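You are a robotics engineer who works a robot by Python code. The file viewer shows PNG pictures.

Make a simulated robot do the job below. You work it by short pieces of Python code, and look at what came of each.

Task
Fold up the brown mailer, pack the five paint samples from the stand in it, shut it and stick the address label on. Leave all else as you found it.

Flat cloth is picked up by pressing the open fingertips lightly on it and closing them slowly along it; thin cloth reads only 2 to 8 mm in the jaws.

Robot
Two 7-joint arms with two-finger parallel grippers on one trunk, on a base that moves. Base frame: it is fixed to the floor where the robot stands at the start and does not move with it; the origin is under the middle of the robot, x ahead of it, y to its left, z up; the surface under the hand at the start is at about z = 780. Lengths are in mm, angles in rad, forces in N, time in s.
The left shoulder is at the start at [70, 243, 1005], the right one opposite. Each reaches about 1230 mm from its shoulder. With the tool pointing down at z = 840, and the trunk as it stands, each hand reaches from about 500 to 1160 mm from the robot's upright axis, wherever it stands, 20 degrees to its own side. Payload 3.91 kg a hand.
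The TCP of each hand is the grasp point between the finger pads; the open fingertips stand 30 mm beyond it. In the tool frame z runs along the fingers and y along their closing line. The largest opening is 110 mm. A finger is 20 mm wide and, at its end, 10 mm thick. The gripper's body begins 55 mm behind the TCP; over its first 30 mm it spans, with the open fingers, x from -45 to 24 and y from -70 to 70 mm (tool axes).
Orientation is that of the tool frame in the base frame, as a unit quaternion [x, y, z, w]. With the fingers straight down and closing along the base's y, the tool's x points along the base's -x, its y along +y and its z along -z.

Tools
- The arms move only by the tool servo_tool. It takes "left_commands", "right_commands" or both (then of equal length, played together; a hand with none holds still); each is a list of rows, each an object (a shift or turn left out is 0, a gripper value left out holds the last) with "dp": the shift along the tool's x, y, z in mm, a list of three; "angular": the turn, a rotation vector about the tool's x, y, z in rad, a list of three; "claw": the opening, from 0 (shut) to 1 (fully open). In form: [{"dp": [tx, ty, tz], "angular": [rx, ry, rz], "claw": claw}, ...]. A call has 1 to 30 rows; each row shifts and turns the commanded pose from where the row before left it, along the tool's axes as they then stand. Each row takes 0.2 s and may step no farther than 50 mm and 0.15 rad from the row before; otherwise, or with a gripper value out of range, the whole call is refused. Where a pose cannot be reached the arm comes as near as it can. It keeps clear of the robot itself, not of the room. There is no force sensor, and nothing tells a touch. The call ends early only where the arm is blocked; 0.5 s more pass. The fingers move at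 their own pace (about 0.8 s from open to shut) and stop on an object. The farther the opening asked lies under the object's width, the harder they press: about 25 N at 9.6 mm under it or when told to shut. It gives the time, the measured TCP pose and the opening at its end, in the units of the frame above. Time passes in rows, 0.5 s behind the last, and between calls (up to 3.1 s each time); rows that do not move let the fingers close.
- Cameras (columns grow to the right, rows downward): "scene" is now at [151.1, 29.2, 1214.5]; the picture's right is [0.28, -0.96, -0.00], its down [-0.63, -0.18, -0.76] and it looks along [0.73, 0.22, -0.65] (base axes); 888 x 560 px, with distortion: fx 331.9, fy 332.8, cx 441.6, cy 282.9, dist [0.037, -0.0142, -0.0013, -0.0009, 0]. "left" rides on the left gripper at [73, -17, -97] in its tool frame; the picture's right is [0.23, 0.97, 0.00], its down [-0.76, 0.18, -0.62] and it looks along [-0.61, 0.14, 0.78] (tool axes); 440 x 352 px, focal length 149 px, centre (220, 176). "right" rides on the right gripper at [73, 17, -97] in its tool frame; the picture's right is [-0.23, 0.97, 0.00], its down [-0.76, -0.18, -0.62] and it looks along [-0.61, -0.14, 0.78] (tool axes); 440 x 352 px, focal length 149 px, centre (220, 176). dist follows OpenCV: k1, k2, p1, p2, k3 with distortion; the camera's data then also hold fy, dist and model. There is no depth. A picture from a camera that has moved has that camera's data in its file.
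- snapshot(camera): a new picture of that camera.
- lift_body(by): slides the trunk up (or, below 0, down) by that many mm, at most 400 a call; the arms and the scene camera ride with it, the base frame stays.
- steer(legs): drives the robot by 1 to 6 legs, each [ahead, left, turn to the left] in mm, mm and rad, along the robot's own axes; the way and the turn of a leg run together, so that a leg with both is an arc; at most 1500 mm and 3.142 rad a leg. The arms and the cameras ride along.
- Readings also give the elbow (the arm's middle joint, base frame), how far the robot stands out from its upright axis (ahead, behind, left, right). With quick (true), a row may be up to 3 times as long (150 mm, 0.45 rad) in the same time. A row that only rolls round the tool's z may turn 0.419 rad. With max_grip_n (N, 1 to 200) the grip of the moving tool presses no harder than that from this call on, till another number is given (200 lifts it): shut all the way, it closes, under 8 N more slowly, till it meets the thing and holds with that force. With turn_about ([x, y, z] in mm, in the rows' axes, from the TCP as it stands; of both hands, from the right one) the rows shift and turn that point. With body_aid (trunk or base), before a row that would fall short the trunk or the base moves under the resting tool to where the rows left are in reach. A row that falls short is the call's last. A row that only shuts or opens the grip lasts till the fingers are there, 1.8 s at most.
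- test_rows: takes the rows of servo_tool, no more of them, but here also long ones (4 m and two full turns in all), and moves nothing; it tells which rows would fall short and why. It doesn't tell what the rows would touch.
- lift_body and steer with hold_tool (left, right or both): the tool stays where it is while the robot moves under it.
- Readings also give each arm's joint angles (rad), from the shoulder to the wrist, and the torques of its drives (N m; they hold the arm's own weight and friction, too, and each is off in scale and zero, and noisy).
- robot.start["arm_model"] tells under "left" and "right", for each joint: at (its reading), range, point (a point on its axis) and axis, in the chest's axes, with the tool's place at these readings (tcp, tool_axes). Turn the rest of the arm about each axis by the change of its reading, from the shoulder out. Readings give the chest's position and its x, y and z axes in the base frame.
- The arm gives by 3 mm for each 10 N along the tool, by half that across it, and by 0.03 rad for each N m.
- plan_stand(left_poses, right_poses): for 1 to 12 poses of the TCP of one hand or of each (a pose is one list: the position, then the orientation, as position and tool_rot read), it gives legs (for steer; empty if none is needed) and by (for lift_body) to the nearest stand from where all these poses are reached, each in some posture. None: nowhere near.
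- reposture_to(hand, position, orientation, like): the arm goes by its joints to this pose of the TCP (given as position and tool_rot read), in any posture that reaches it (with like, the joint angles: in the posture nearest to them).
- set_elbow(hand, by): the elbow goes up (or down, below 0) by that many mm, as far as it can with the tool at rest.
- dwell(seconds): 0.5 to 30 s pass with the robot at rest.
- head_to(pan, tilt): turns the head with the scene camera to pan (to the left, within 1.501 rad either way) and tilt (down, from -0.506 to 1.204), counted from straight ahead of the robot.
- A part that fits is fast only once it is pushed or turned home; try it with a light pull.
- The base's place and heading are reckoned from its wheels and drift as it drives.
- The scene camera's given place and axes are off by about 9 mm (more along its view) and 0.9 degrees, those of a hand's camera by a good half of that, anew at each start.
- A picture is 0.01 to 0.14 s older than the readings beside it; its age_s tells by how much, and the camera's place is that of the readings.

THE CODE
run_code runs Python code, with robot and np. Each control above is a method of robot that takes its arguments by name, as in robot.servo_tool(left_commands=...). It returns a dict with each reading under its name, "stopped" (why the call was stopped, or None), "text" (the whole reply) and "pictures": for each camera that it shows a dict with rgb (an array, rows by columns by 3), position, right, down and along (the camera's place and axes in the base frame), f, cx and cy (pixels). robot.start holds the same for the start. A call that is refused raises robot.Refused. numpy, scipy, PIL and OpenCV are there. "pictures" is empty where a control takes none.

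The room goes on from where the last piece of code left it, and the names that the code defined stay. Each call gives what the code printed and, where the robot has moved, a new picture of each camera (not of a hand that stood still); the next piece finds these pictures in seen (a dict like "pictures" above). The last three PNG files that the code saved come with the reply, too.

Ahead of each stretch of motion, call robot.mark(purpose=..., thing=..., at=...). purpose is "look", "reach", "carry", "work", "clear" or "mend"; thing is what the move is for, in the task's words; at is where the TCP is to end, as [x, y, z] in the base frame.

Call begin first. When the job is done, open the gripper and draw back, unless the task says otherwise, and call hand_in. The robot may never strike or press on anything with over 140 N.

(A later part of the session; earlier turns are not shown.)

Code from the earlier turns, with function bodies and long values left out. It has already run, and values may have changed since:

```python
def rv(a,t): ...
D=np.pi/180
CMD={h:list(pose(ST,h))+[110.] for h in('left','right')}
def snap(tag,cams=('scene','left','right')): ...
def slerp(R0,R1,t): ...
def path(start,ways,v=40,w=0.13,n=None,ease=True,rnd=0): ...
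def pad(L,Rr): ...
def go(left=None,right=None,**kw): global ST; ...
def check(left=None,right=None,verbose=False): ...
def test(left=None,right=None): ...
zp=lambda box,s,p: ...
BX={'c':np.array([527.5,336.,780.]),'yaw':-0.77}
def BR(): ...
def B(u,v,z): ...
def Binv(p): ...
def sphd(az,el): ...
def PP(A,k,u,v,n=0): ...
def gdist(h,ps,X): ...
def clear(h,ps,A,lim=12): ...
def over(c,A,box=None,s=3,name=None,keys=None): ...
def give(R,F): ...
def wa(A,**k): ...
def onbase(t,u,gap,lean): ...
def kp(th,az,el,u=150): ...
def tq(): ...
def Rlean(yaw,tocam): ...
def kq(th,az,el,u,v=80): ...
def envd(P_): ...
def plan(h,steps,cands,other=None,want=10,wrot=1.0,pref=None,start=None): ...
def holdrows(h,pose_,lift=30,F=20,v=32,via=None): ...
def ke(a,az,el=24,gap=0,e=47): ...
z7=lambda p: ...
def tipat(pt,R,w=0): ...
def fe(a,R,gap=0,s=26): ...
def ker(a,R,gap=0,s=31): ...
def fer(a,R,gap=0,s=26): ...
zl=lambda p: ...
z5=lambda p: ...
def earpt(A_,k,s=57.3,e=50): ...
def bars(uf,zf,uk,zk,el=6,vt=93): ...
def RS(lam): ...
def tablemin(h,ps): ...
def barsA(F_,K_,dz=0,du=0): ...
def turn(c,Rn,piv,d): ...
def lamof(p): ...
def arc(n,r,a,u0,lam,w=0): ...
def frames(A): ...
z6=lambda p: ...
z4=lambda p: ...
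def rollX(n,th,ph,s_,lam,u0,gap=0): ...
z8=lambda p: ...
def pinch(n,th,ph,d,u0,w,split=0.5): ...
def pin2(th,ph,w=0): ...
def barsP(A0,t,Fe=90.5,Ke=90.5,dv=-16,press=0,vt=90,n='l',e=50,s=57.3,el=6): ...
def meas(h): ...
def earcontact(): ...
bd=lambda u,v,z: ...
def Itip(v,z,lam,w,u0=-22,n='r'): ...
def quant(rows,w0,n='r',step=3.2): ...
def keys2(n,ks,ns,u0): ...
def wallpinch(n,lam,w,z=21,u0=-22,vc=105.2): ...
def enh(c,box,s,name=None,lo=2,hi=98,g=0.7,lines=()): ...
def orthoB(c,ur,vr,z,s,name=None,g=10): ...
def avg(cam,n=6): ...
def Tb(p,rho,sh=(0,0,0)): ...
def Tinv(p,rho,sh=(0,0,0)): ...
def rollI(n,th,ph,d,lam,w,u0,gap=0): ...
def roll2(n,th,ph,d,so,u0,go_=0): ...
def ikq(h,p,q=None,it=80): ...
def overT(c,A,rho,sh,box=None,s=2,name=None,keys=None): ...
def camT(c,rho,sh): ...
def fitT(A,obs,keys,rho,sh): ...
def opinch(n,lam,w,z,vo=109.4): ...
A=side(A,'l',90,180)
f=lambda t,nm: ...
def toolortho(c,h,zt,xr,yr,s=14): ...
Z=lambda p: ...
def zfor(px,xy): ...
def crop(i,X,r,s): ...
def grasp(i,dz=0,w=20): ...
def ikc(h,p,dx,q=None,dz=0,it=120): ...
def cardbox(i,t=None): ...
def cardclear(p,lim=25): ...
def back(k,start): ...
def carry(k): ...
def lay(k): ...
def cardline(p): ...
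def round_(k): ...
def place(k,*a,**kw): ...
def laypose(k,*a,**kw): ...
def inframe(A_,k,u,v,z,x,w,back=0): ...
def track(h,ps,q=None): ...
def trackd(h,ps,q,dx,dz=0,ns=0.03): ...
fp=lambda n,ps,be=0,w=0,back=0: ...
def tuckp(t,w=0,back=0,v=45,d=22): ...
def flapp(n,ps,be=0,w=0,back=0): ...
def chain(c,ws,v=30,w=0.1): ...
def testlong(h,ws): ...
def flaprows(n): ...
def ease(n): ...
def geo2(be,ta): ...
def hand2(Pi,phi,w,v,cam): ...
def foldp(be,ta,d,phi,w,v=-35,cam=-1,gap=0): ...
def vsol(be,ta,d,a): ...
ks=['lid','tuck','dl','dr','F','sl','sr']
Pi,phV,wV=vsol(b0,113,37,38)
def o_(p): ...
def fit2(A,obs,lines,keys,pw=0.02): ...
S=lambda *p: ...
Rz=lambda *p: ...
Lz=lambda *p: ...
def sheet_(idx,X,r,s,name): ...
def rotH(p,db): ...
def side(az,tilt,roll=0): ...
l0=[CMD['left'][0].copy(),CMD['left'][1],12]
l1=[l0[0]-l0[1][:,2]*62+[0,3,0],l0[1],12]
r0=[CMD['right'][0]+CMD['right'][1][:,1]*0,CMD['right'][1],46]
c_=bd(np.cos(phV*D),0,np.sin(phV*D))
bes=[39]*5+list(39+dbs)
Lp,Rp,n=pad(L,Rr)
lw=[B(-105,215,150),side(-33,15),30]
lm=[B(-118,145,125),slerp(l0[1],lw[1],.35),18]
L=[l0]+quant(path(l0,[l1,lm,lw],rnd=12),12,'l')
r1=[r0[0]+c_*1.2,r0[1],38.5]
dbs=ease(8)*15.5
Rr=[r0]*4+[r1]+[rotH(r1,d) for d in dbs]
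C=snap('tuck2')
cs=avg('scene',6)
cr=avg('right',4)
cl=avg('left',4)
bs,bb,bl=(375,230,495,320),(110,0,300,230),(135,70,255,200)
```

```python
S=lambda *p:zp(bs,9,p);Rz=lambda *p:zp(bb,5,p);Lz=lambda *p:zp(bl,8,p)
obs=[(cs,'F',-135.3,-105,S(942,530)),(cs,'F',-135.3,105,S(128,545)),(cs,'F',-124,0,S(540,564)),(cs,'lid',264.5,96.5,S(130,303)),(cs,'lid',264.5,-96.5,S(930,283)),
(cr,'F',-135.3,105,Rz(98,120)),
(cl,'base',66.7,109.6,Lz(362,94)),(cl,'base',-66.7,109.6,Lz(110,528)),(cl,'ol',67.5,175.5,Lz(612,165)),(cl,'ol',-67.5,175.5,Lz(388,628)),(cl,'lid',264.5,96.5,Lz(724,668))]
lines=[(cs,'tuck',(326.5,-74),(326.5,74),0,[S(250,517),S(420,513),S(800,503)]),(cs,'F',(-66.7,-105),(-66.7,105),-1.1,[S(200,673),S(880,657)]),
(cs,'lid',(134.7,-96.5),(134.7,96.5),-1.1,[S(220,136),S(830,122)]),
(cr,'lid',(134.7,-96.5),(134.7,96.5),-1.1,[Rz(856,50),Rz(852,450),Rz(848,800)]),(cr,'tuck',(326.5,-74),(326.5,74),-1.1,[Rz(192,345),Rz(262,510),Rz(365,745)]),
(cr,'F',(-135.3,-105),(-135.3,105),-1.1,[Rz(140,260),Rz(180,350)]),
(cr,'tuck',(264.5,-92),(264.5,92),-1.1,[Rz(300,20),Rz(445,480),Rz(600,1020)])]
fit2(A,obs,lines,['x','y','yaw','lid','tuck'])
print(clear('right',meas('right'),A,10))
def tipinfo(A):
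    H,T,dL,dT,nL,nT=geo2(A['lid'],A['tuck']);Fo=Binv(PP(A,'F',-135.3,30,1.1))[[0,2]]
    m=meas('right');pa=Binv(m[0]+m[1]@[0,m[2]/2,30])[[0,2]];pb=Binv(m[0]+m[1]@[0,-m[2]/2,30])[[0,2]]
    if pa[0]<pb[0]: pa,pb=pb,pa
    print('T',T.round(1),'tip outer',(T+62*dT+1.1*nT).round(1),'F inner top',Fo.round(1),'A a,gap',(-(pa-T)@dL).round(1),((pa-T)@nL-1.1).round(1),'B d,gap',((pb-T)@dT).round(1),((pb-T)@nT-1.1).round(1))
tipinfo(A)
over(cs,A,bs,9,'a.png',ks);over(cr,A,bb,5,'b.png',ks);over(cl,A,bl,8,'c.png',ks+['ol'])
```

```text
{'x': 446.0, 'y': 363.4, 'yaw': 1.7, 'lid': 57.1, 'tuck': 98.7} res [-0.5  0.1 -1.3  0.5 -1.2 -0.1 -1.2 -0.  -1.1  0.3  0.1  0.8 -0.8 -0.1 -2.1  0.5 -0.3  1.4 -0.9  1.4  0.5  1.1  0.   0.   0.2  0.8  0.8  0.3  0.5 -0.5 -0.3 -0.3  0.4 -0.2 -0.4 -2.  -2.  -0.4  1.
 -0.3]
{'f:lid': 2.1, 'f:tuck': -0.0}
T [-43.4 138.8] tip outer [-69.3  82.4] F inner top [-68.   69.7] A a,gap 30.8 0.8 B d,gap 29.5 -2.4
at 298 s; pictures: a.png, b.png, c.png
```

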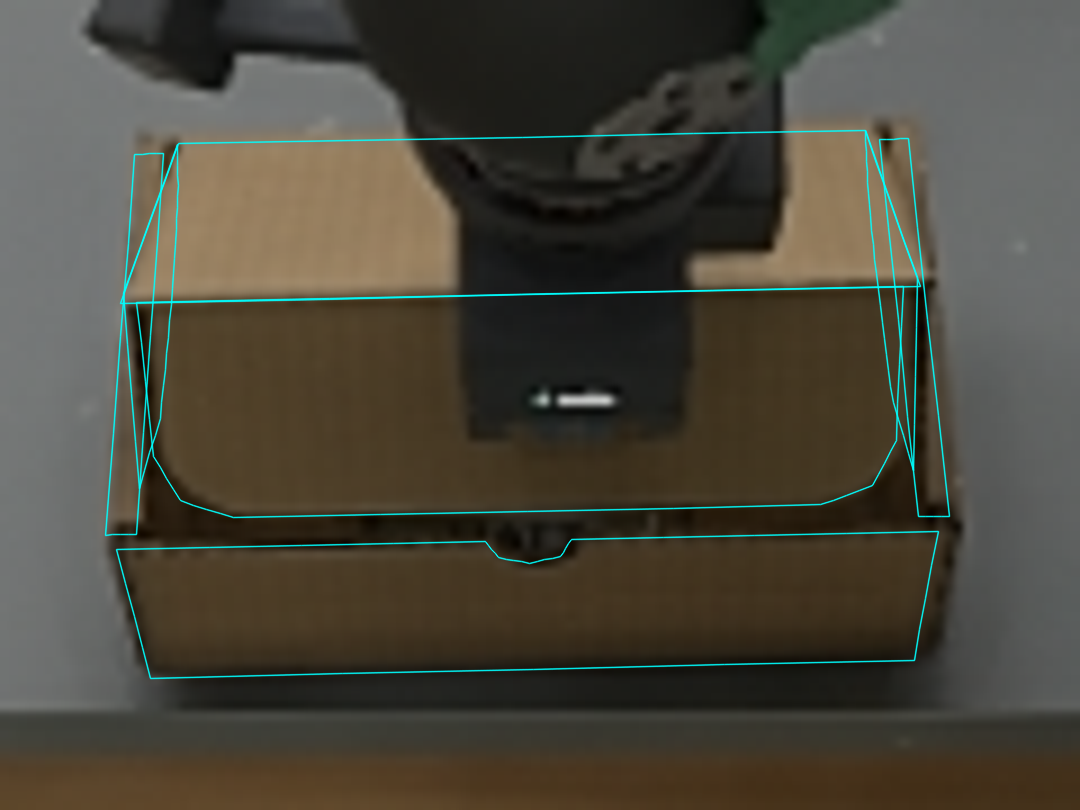

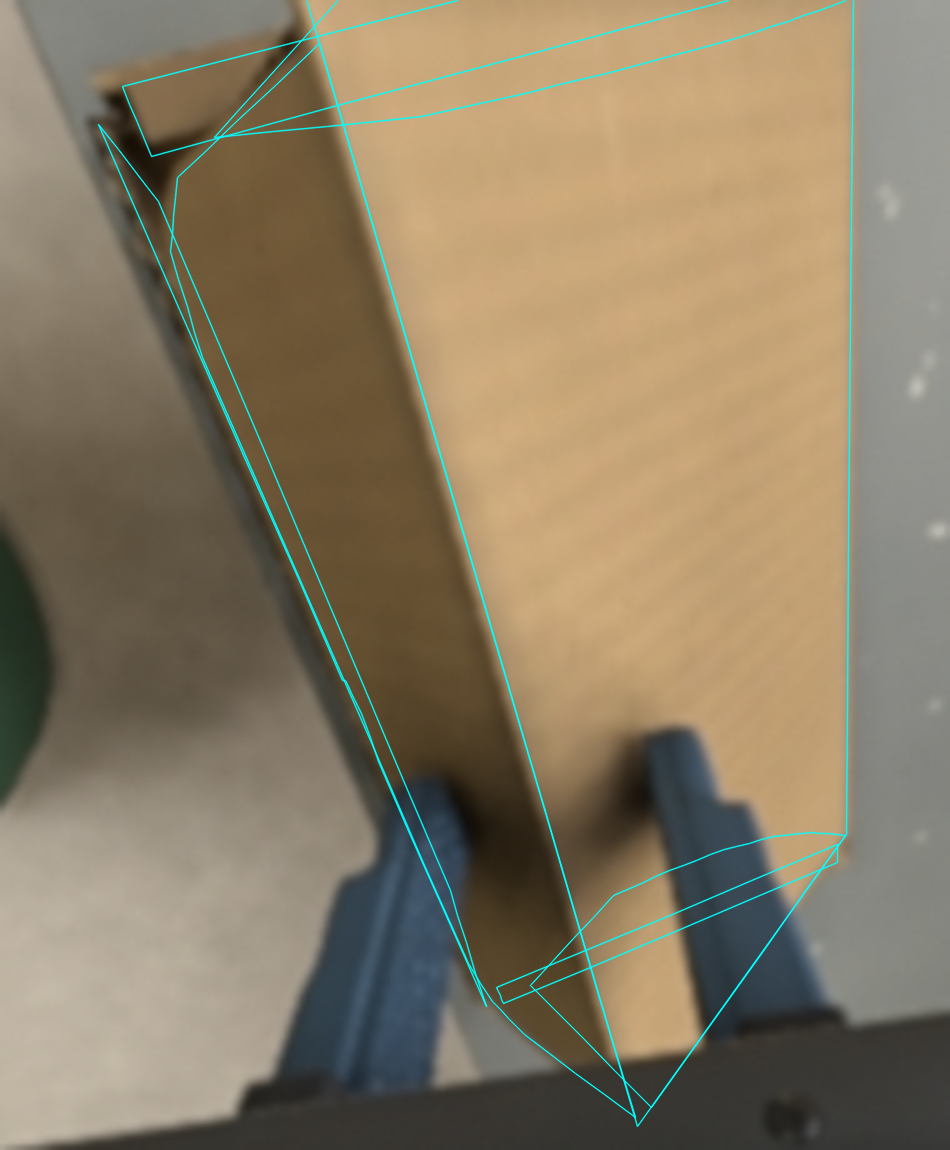

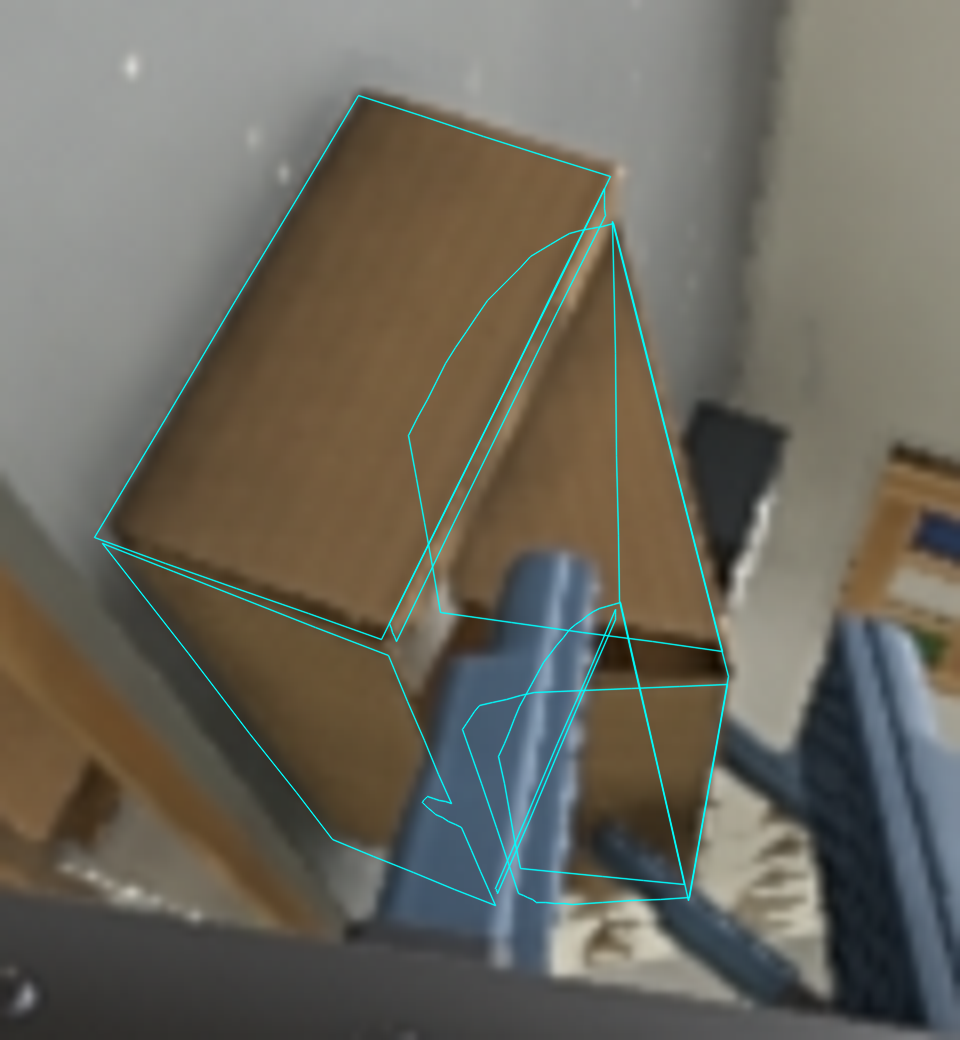

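```python
BX['c'][1]=362.5;A['tuck']=100.
def stopp(du,w=30,v=-12,z=47):
    R=rv(bd(0,1,0),7*D)@side(-90+BX['yaw'],68)
    tip=B(67.8+du,v,z)
    return [tip-R@[-10,0,30],R,w]
s1=stopp(9);s2=stopp(-6.5)
c0=CMD['left']
wa1=[B(15,205,165),slerp(c0[1],s1[1],.42),30]
wa2=[B(112,95,135),slerp(c0[1],s1[1],.82),30]
L=path(c0,[wa1,wa2,s1],rnd=30)
L2=path(s1,[s2],n=5)
for i,p in enumerate(L+L2): print(i,np.round(Binv(p[0])),clear('left',p,A,22))
for t in track('left',L+L2)[::2]: print(np.round(t[0],2),round(t[1],2),round(t[2],2))
print(tablemin('left',L));check(L+L2,None);test(L+L2,None)
```

```text
0 [-103.  213.  151.] {}
1 [-82. 211. 154.] {}
2 [-55. 210. 157.] {}
3 [-28. 208. 160.] {}
4 [ -1. 205. 163.] {}
5 [ 24. 193. 161.] {}
6 [ 46. 170. 155.] {}
7 [ 68. 145. 149.] {}
8 [ 90. 120. 142.] {}
9 [105.  94. 132.] {}
10 [105.  64. 115.] {}
11 [98. 33. 95.] {'f:K': 17.9, 'f:lid': 18.6}
12 [93. 10. 80.] {'f:K': 12.1, 'f:lid': 14.6}
13 [90. -1. 73.] {'f:K': 9.3, 'f:lid': 13.3, 'B:lid': 21.0}
14 [88. -1. 73.] {'f:K': 7.6, 'f:lid': 11.6, 'B:lid': 20.0}
15 [85. -1. 73.] {'f:K': 4.0, 'f:lid': 8.0, 'B:lid': 18.1}
16 [80. -1. 73.] {'f:K': -0.5, 'f:lid': 3.2, 'B:lid': 15.5, 'B:dl': 21.8}
17 [76. -1. 73.] {'f:K': -3.2, 'f:lid': -0.4, 'B:lid': 13.6, 'B:dl': 20.5}
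18 [75. -1. 73.] {'f:K': -4.7, 'f:lid': -2.1, 'B:lid': 12.7, 'B:dl': 19.9}
[ 0.91  1.31 -1.74  2.38 -0.79 -0.61  0.25] 0.0 0.13
[ 1.07  1.29 -1.75  2.32 -0.31 -0.39 -0.16] 0.0 0.2
[ 1.41  1.2  -1.98  2.2   0.53 -0.27 -0.91] 0.0 0.31
[ 1.54  1.04 -2.05  2.07  1.28 -0.36 -1.6 ] 0.0 0.44
[ 1.49  0.88 -1.94  1.91  1.6  -0.6  -1.94] 0.0 0.61
[ 1.41  0.74 -1.83  1.78  1.65 -0.81 -2.05] 0.0 0.73
[ 1.33  0.62 -1.77  1.71  1.61 -0.95 -2.06] 0.0 0.79
[ 1.28  0.6  -1.71  1.7   1.58 -1.01 -2.06] 0.0 0.81
[ 1.24  0.61 -1.67  1.72  1.54 -1.03 -2.04] 0.0 0.79
[ 1.21  0.62 -1.63  1.73  1.51 -1.06 -2.03] 0.0 0.78
35.5
19 rows {'left ikerr': (-0.0, 18), 'left margin': (0.13, 0), 'left zmin': (815.47, 18), 'left body zmin': (875.25, 13), 'left sheet': (312.95, 17), 'left stand': (73.43, 11), 'left disp': (403.1, 13), 'left wall': (271.03, 10), 'hands': (44.92, 18)}
{'left': array([ 1.21,  0.62, -1.63,  1.73,  1.51, -1.06, -2.03]), 'right': array([ 1.45,  0.51, -1.89,  2.15, -2.21,  1.37,  0.19])}
every row is in reach
at 298 s; pictures: scene
```

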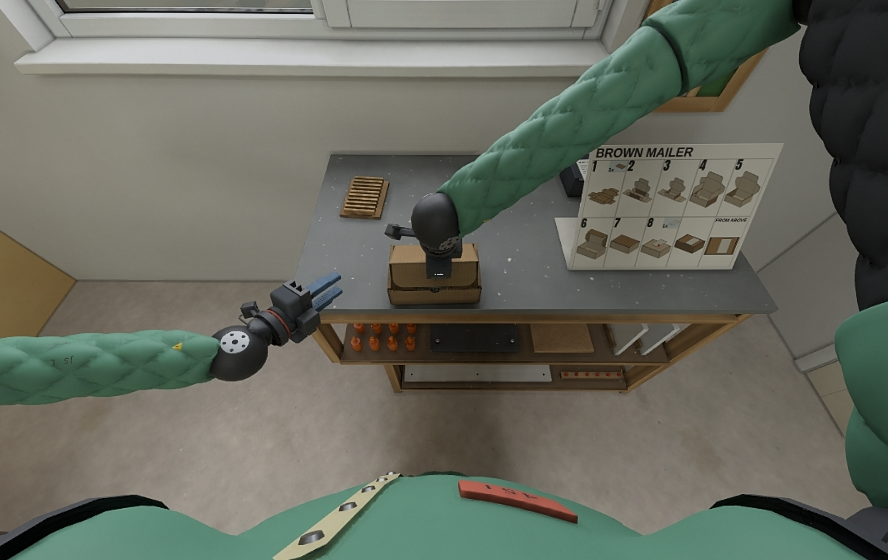

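```python
s2=stopp(-5.5)
L2=path(s1,[s2],n=4)
robot.mark(purpose='work',thing='brown mailer (steady it from behind)',at=[float(x) for x in s2[0]])
r=go(L+L2,None)
BX['c'][0]-=6;A['tuck']=113;A['lid']=55.5
cs=avg('scene',6);cr=avg('right',4);cl=avg('left',4)
enh(cs,bs,9,'a.png');enh(cr,bb,5,'b.png');over(cl,A,None,2,'c.png',ks+['K'])
```

```text
left p [522.7 364.3 852.7] err [ 1.14  0.3  -0.89] rot err [-0.1 -0.3 -0.2] w 30.4 q [ 1.63  0.5  -2.19  1.76  1.84 -0.66 -2.07]
right p [400.3 349.8 926.9] err [-0.54 -0.99  0.27] rot err [-0.1  0.3  0.3] w 39.7 q [ 1.81  0.33 -2.26  2.18 -2.11  1.05  0.43]
at 302 s; pictures: scene, left, a.png, b.png, c.png
```

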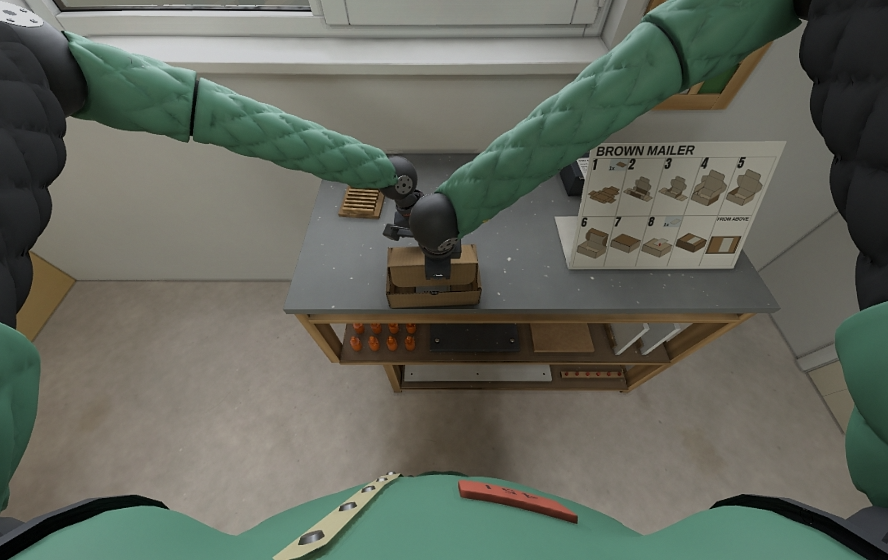

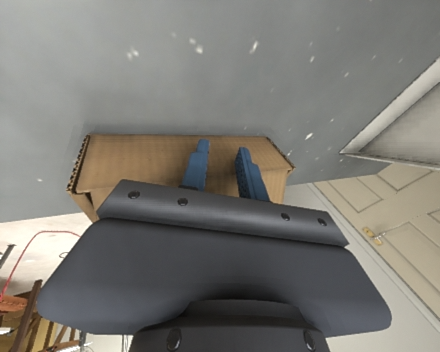

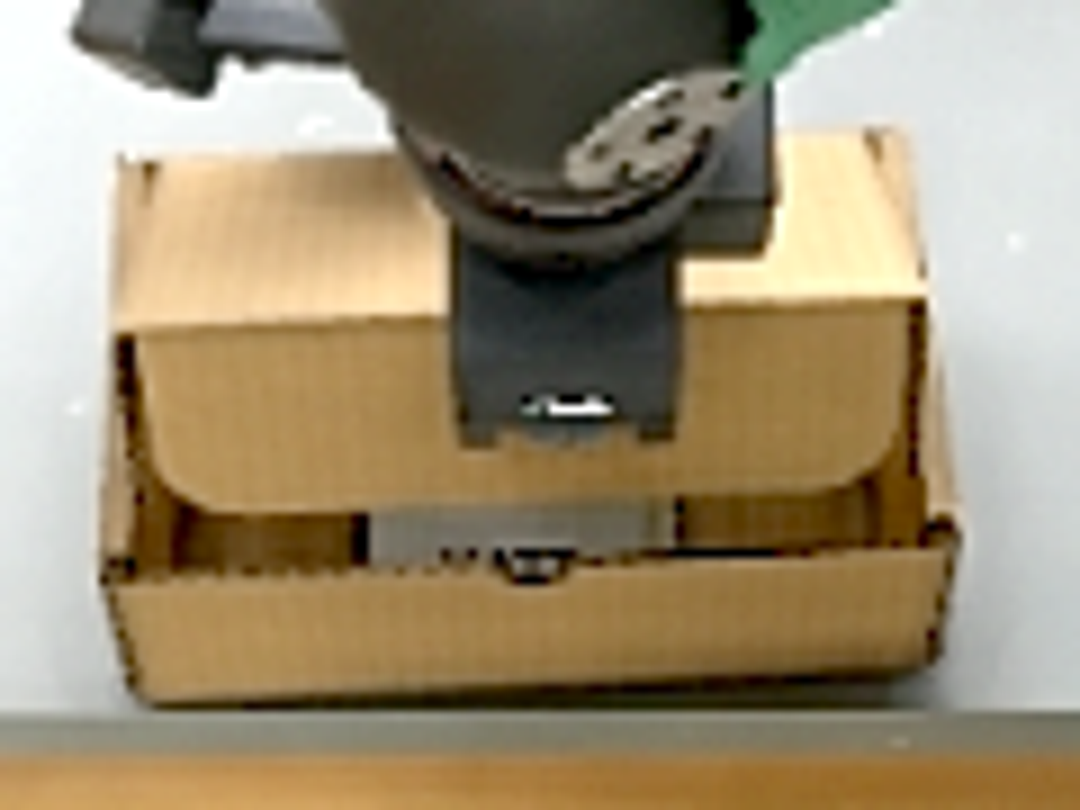

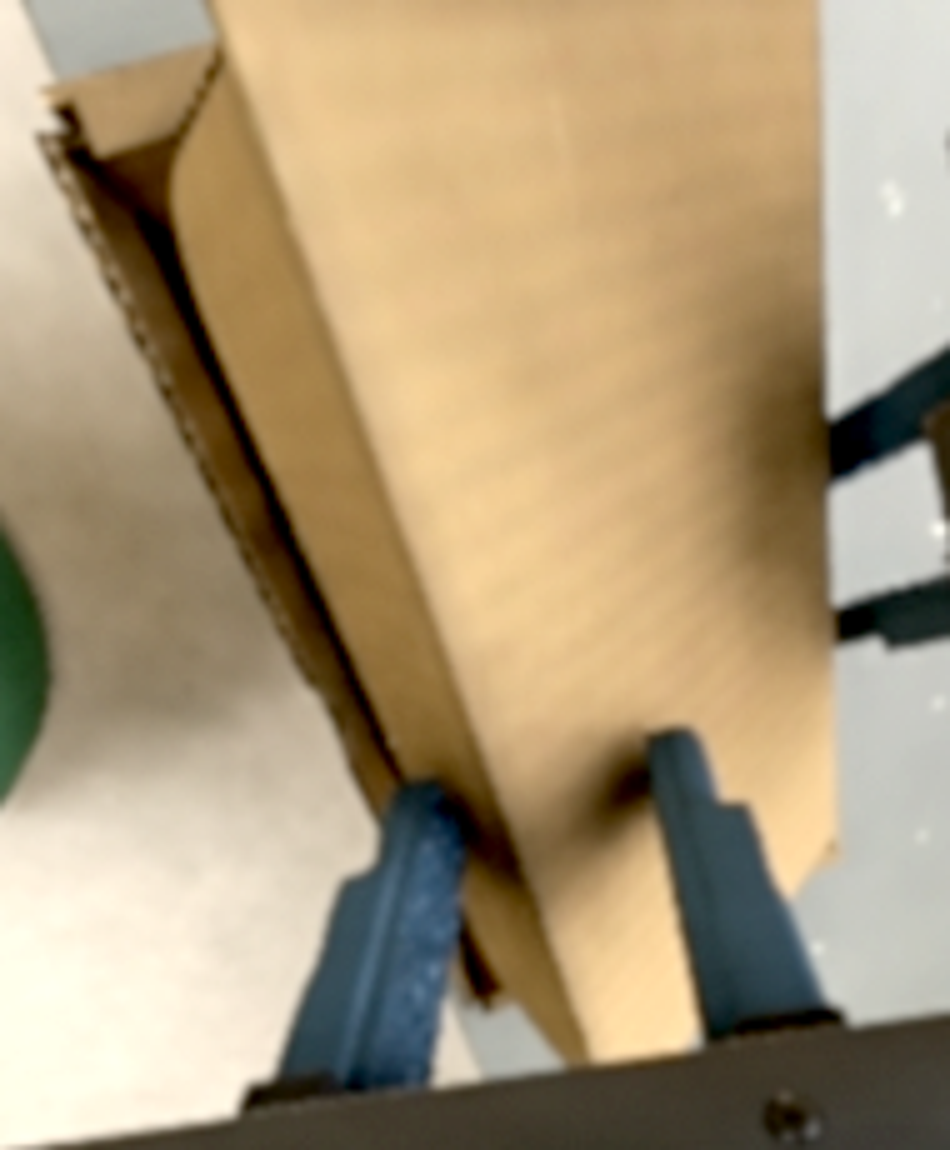

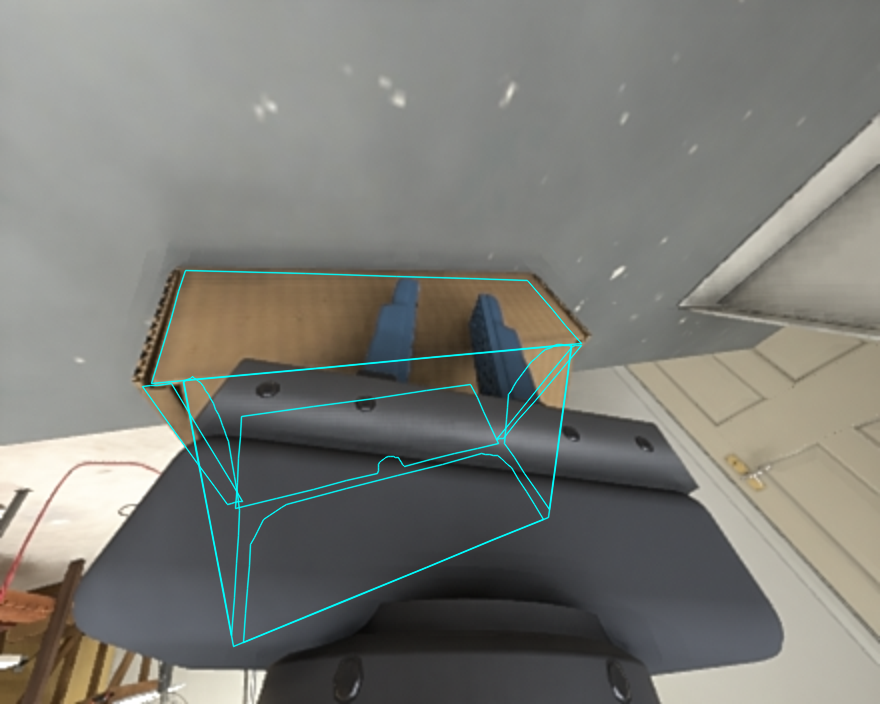

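```python
L2z=lambda *p:zp((0,0,440,352),2,p)
obs=[(cs,'F',-135.3,-105,S(940,545)),(cs,'F',-135.3,105,S(118,580)),(cs,'F',-124,0,S(532,582)),(cs,'lid',264.5,96.5,S(115,335)),(cs,'lid',264.5,-96.5,S(922,297)),
(cr,'F',-135.3,105,Rz(48,134)),(cr,'F',-135.3,-105,Rz(488,1003))]
lines=[(cs,'tuck',(326.5,-74),(326.5,74),0,[S(250,515),S(420,508),S(800,490)]),(cs,'F',(-66.7,-105),(-66.7,105),-1.1,[S(200,699),S(880,669)]),
(cs,'lid',(134.7,-96.5),(134.7,96.5),-1.1,[S(220,156),S(830,130)]),
(cr,'lid',(134.7,-96.5),(134.7,96.5),-1.1,[Rz(818,50),Rz(829,520),Rz(836,780)]),(cr,'tuck',(326.5,-74),(326.5,74),-1.1,[Rz(222,365),Rz(292,520),Rz(395,750)]),
(cr,'F',(-135.3,-105),(-135.3,105),0,[Rz(140,335),Rz(285,630)]),
(cr,'tuck',(264.5,-92),(264.5,92),-1.1,[Rz(212,20),Rz(388,480),Rz(580,1020)]),
(cl,'K',(66.7,-105),(66.7,105),-1.1,[L2z(200,268),L2z(520,274)])]
fit2(A,obs,lines,['x','y','yaw','lid','tuck']);tipinfo(A)
print(clear('left',meas('left'),A,10))
over(cs,A,bs,9,'a.png',ks);over(cr,A,bb,5,'b.png',ks)
```

```text
{'x': 441.2, 'y': 363.4, 'yaw': 3.1, 'lid': 57.3, 'tuck': 109.3} res [-0.1 -1.  -1.  -0.8 -0.6 -0.6 -0.7 -0.9 -0.5 -0.5 -0.3  0.7 -2.4  1.6 -0.5 -0.6 -0.4  0.3  0.1 -0.4 -0.2 -0.7 -0.7 -0.5  0.1  0.2  0.2 -0.6 -0.7 -0.1  1.4  0.3  1.1  0.3]
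T [-43.7 138.3] tip outer [-58.6  78.1] F inner top [-68.   69.7] A a,gap 33.1 3.5 B d,gap 27.3 0.0
{'f:K': 1.2, 'f:lid': 4.0}
at 302 s; pictures: a.png, b.png
```

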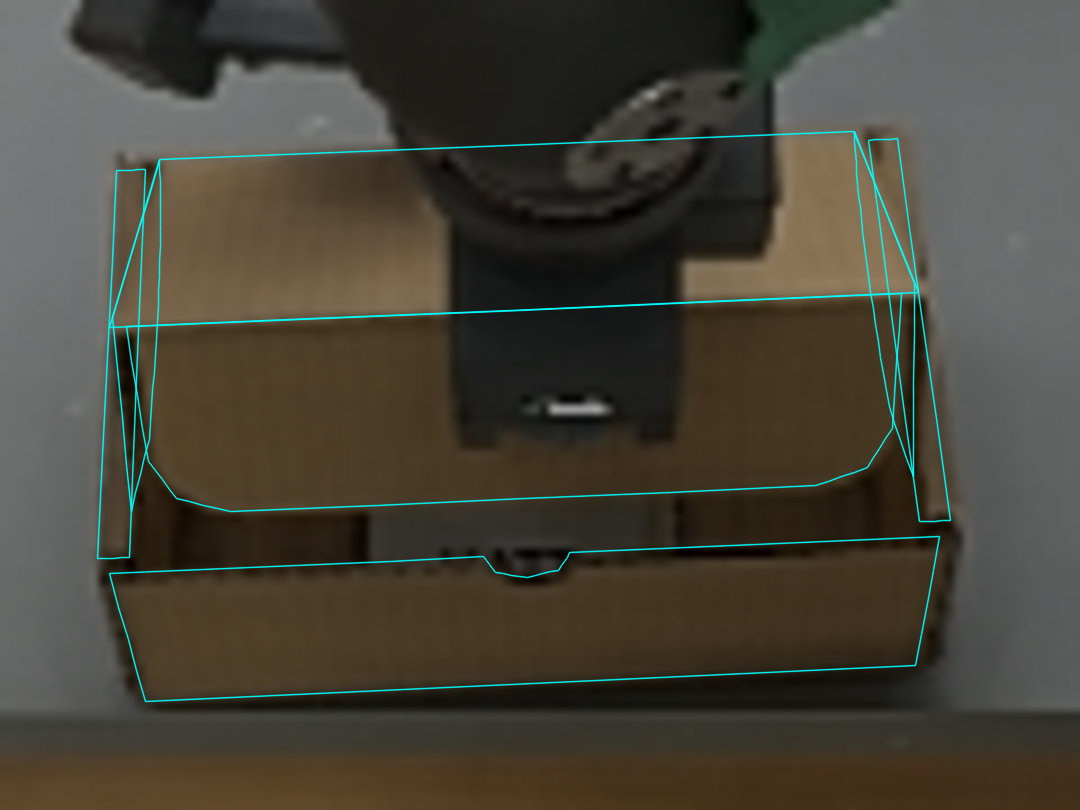

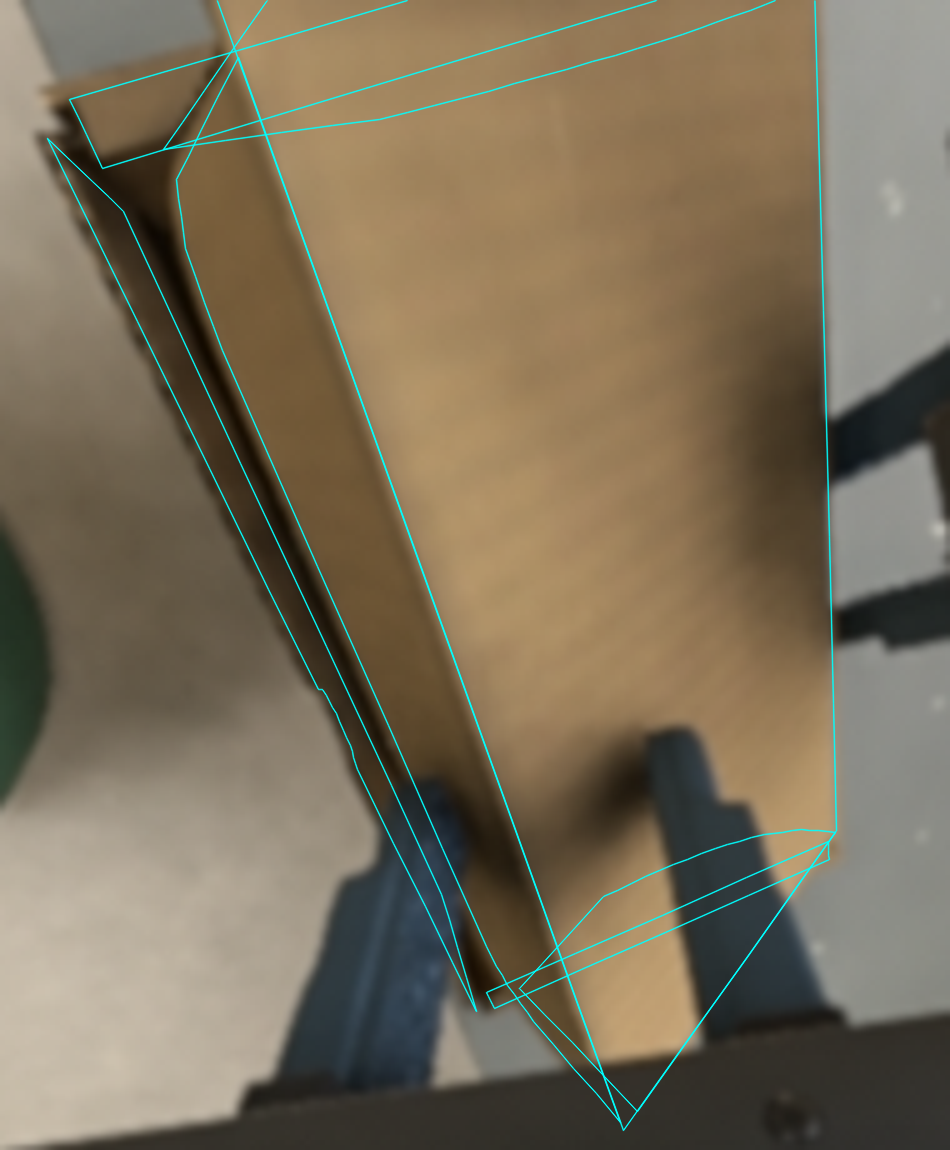

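```python
c0=CMD['right'];m=meas('right');err=m[0]-c0[0]
z_=BR().T@c0[1][:,2];ph0=np.arctan2(z_[0],-z_[2])/D;v0=Binv(m[0])[1];print(ph0,v0,err)
bL=A['lid']
Rr=[rotH(c0,d) for d in (1.2,3.6,6.6)]
def pressp(be,phi,w,gap=0,a=33):
    H,T,dL,dT,nL,nT=geo2(be,90);c=np.array([np.cos(phi*D),np.sin(phi*D)])
    p=hand2(T-a*dL+nL*(1.1+gap)-w*c,phi,w,v0,1);return [p[0]-err,p[1],w]
bs_=[67,70.5,74,77.5,81,84,86.8,89,90.3,90.6]
phs=[ph0+7.5,ph0+5,ph0+1,ph0-3.5,ph0-8,ph0-11.5,ph0-14.5,ph0-17,.6,0]
ws=[38.5,38.5,43,47.5,52,56,56,56,56,56]
gs=[2.5,1.5,.5,0,0,0,0,0,0,0]
Rr+=[pressp(b,p,w if w>39 else 39.7,g)[:2]+[w] for b,p,w,g in zip(bs_,phs,ws,gs)]
for b,p in zip([bL+1.2,bL+3.6,bL+6.6]+bs_,Rr):
    A_=wa(A,lid=b,tuck=109.3);q=[p[0]+err,p[1],max(p[2],39.7)]
    H,T,dL,dT,nL,nT=geo2(b,109.3);pb=min([Binv(q[0]+q[1]@[0,s*q[2]/2,30])[[0,2]] for s in(1,-1)],key=lambda t:t[0])
    d=pb-T;thB=np.arctan2(-d[0],d[1])/D%360-np.arcsin(1.1/np.linalg.norm(d))/D*-1
    thF=180-np.arcsin((T[0]+66.8)/62)/D
    print(round(b,1),np.round(Binv(q[0]),1),'B',pb.round(1),'thB %.0f thF %.0f'%(thB,thF),'tip',(T+62*np.array([-np.sin(max(thB,thF)*D),np.cos(max(thB,thF)*D)])).round(1),{k:v for k,v in clear('right',q,A_,12).items() if k!='f:tuck'})
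check(None,Rr);test(None,Rr)
```

```text
18.88078479060929 -11.298009870010192 [-0.54 -0.99  0.27]
58.5 [-43.2 -11.3 144.4] B [-51.5 109.4] thB 169 thF 160 tip [-57.2  75.1] {'f:lid': 4.8}
60.9 [-46.2 -11.3 139.8] B [-53.1 104.5] thB 171 thF 162 tip [-57.3  70. ] {'f:lid': 4.8}
63.9 [-49.8 -11.3 133.9] B [-54.8  98.3] thB 174 thF 165 tip [-57.2  63.5] {'f:lid': 4.8}
67 [-53.  -11.3 127.6] B [-57.5  91.9] thB 174 thF 168 tip [-59.7  57.1] {'f:lid': 3.7}
70.5 [-54.8 -11.3 122.5] B [-60.8  87. ] thB 173 thF 171 tip [-64.5  49.9] {'f:lid': 2.7}
74 [-57.1 -11.3 117.5] B [-67.1  81.9] thB 162 thF 173 tip [-66.8  42.3] {'f:F': 10.9, 'f:lid': 1.8}
77.5 [-59.2 -11.3 113. ] B [-74.1  77.7] thB 147 thF 174 tip [-66.8  34.4] {'f:F': 9.5, 'f:lid': 1.3}
81 [-60.6 -11.3 109.1] B [-80.5  74.7] thB 129 thF 176 tip [-66.8  26.5] {'f:lid': 1.3}
84 [-61.7 -11.3 105.7] B [-85.6  72.3] thB 115 thF 177 tip [-66.8  19.7] {'f:lid': 1.3}
86.8 [-60.7 -11.3 102.6] B [-86.3  70.5] thB 104 thF 177 tip [-66.8  13.4] {'f:lid': 1.2}
89 [-59.6 -11.3 100.2] B [-86.6  69.2] thB 95 thF 177 tip [-66.8   8.4] {'f:lid': 1.1}
90.3 [-59.  -11.3  98.6] B [-86.7  68.3] thB 90 thF 177 tip [-66.8   5.4] {'f:lid': 1.1}
90.6 [-58.7 -11.3  98.4] B [-86.7  68.4] thB 88 thF 177 tip [-66.8   4.7] {'f:lid': 0.9}
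13 rows {'right ikerr': (-0.0, 12), 'right margin': (0.31, 3), 'right zmin': (848.13, 11), 'right body zmin': (924.39, 4), 'right sheet': (233.12, 12), 'right stand': (260.3, 12), 'right disp': (401.28, 12), 'right wall': (457.78, 12), 'hands': (31.83, 12)}
{'left': array([ 1.22,  0.62, -1.63,  1.74,  1.52, -1.06, -2.03]), 'right': array([ 1.39,  0.5 , -1.87,  2.04, -1.9 ,  1.31, -0.01])}
every row is in reach
at 302 s; pictures: scene
```

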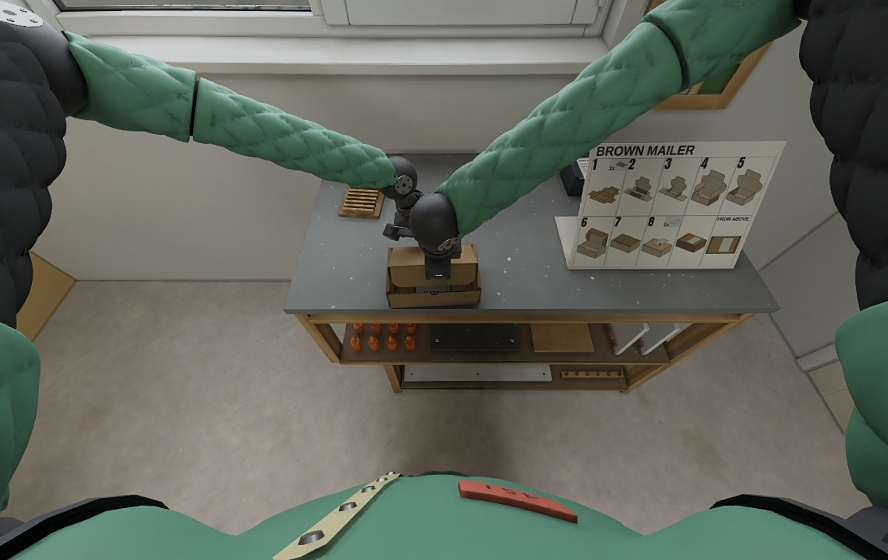

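```python
robot.mark(purpose='work',thing='lid of the brown mailer',at=[float(x) for x in Rr[-1][0]])
r=go(None,Rr[:5])
A['lid']=70;A['tuck']=102
cs=avg('scene',3);cr=avg('right',2)
enh(cs,bs,9,'a.png');over(cr,A,(60,0,320,230),4,'b.png',ks)
```

```text
left p [522.1 363.6 852. ] err [ 0.54 -0.4  -1.59] rot err [-0.1 -0.  -0.1] w 30.3 q [ 1.63  0.5  -2.19  1.76  1.84 -0.66 -2.07]
right p [389.4 348.2 902.9] err [ 1.78 -1.86  0.46] rot err [ 0.3 -0.3  0.1] w 40.5 q [ 1.72  0.35 -2.24  2.21 -2.31  1.15  0.49]
at 304 s; pictures: scene, right, a.png, b.png
```

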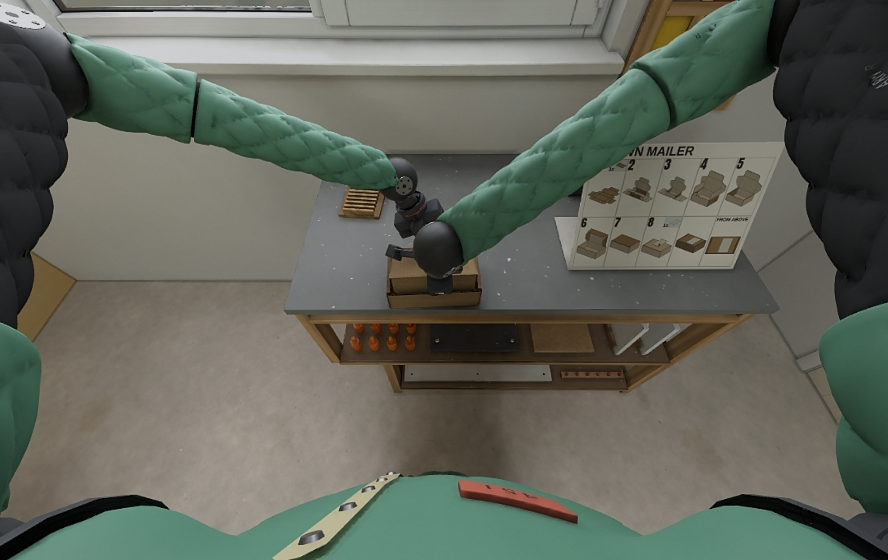

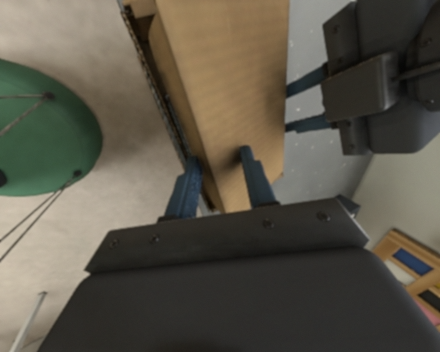

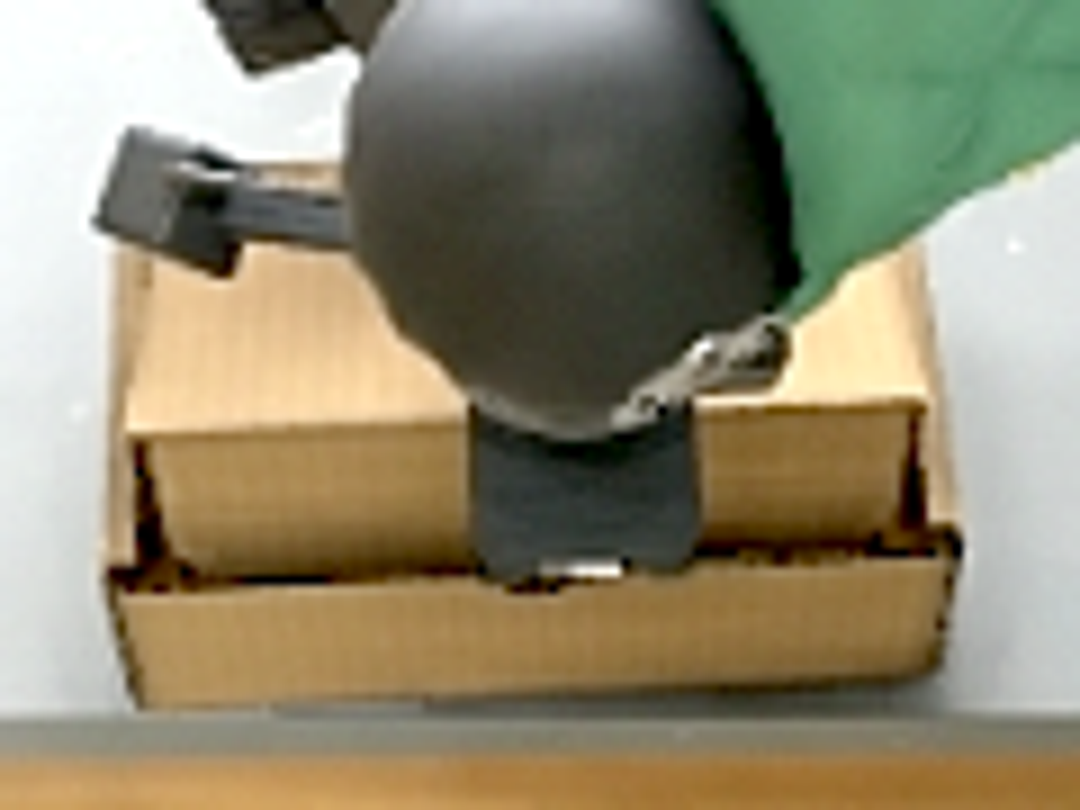

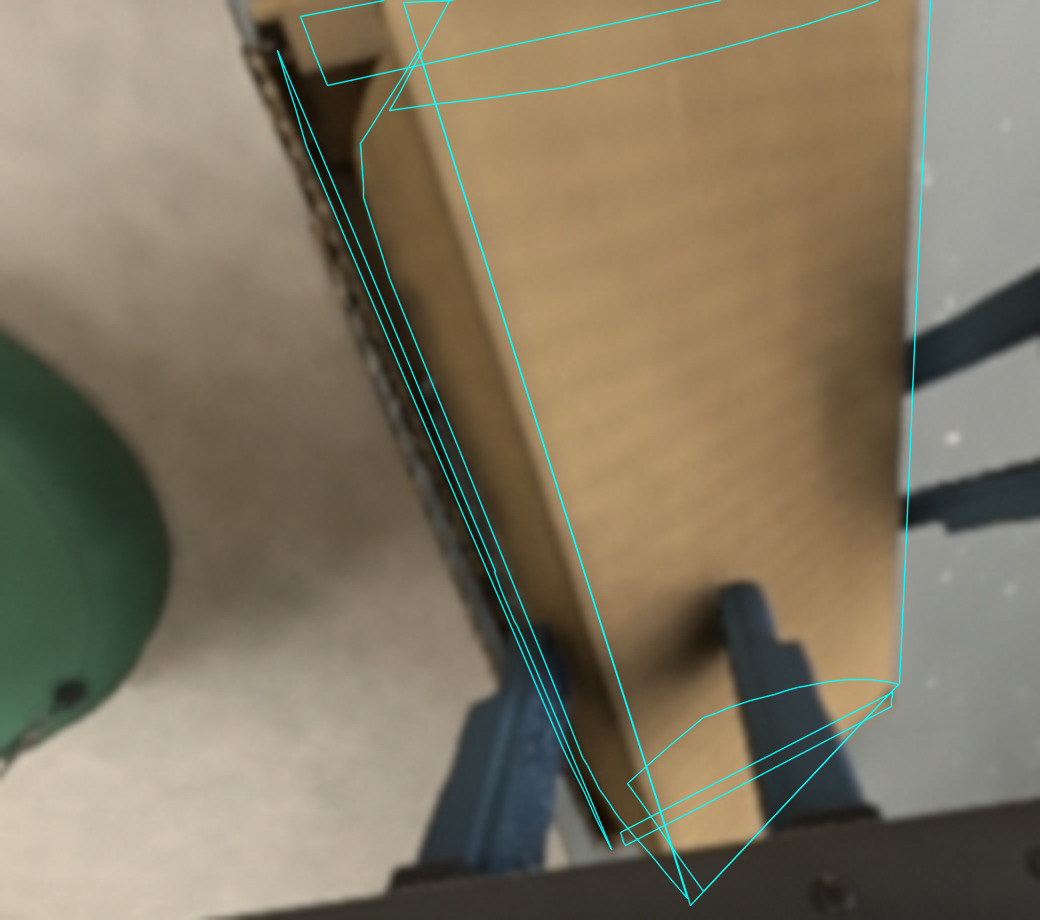

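```python
r=go(None,Rr[5:])
A['lid']=90;A['tuck']=87;BX['c'][0]-=2
cs=avg('scene',3);cr=avg('right',2);cl=avg('left',2)
enh(cs,bs,9,'a.png');over(cr,A,(60,0,360,230),3.5,'b.png',['lid','F','sl','sr']);over(cl,A,None,2,'c.png',['lid','K','sl','sr'])
```

```text
left p [521.  363.9 853.1] err [-0.56 -0.1  -0.49] rot err [-0.1  0.1 -0. ] w 30.3 q [ 1.63  0.5  -2.19  1.76  1.84 -0.66 -2.07]
right p [385.  348.1 877.9] err [ 1.22 -1.75 -0.41] rot err [ 0.2 -0.2  0.3] w 56.3 q [ 1.71  0.36 -2.22  2.06 -1.77  0.98  0.1 ]
at 306 s; pictures: scene, right, a.png, b.png, c.png
```

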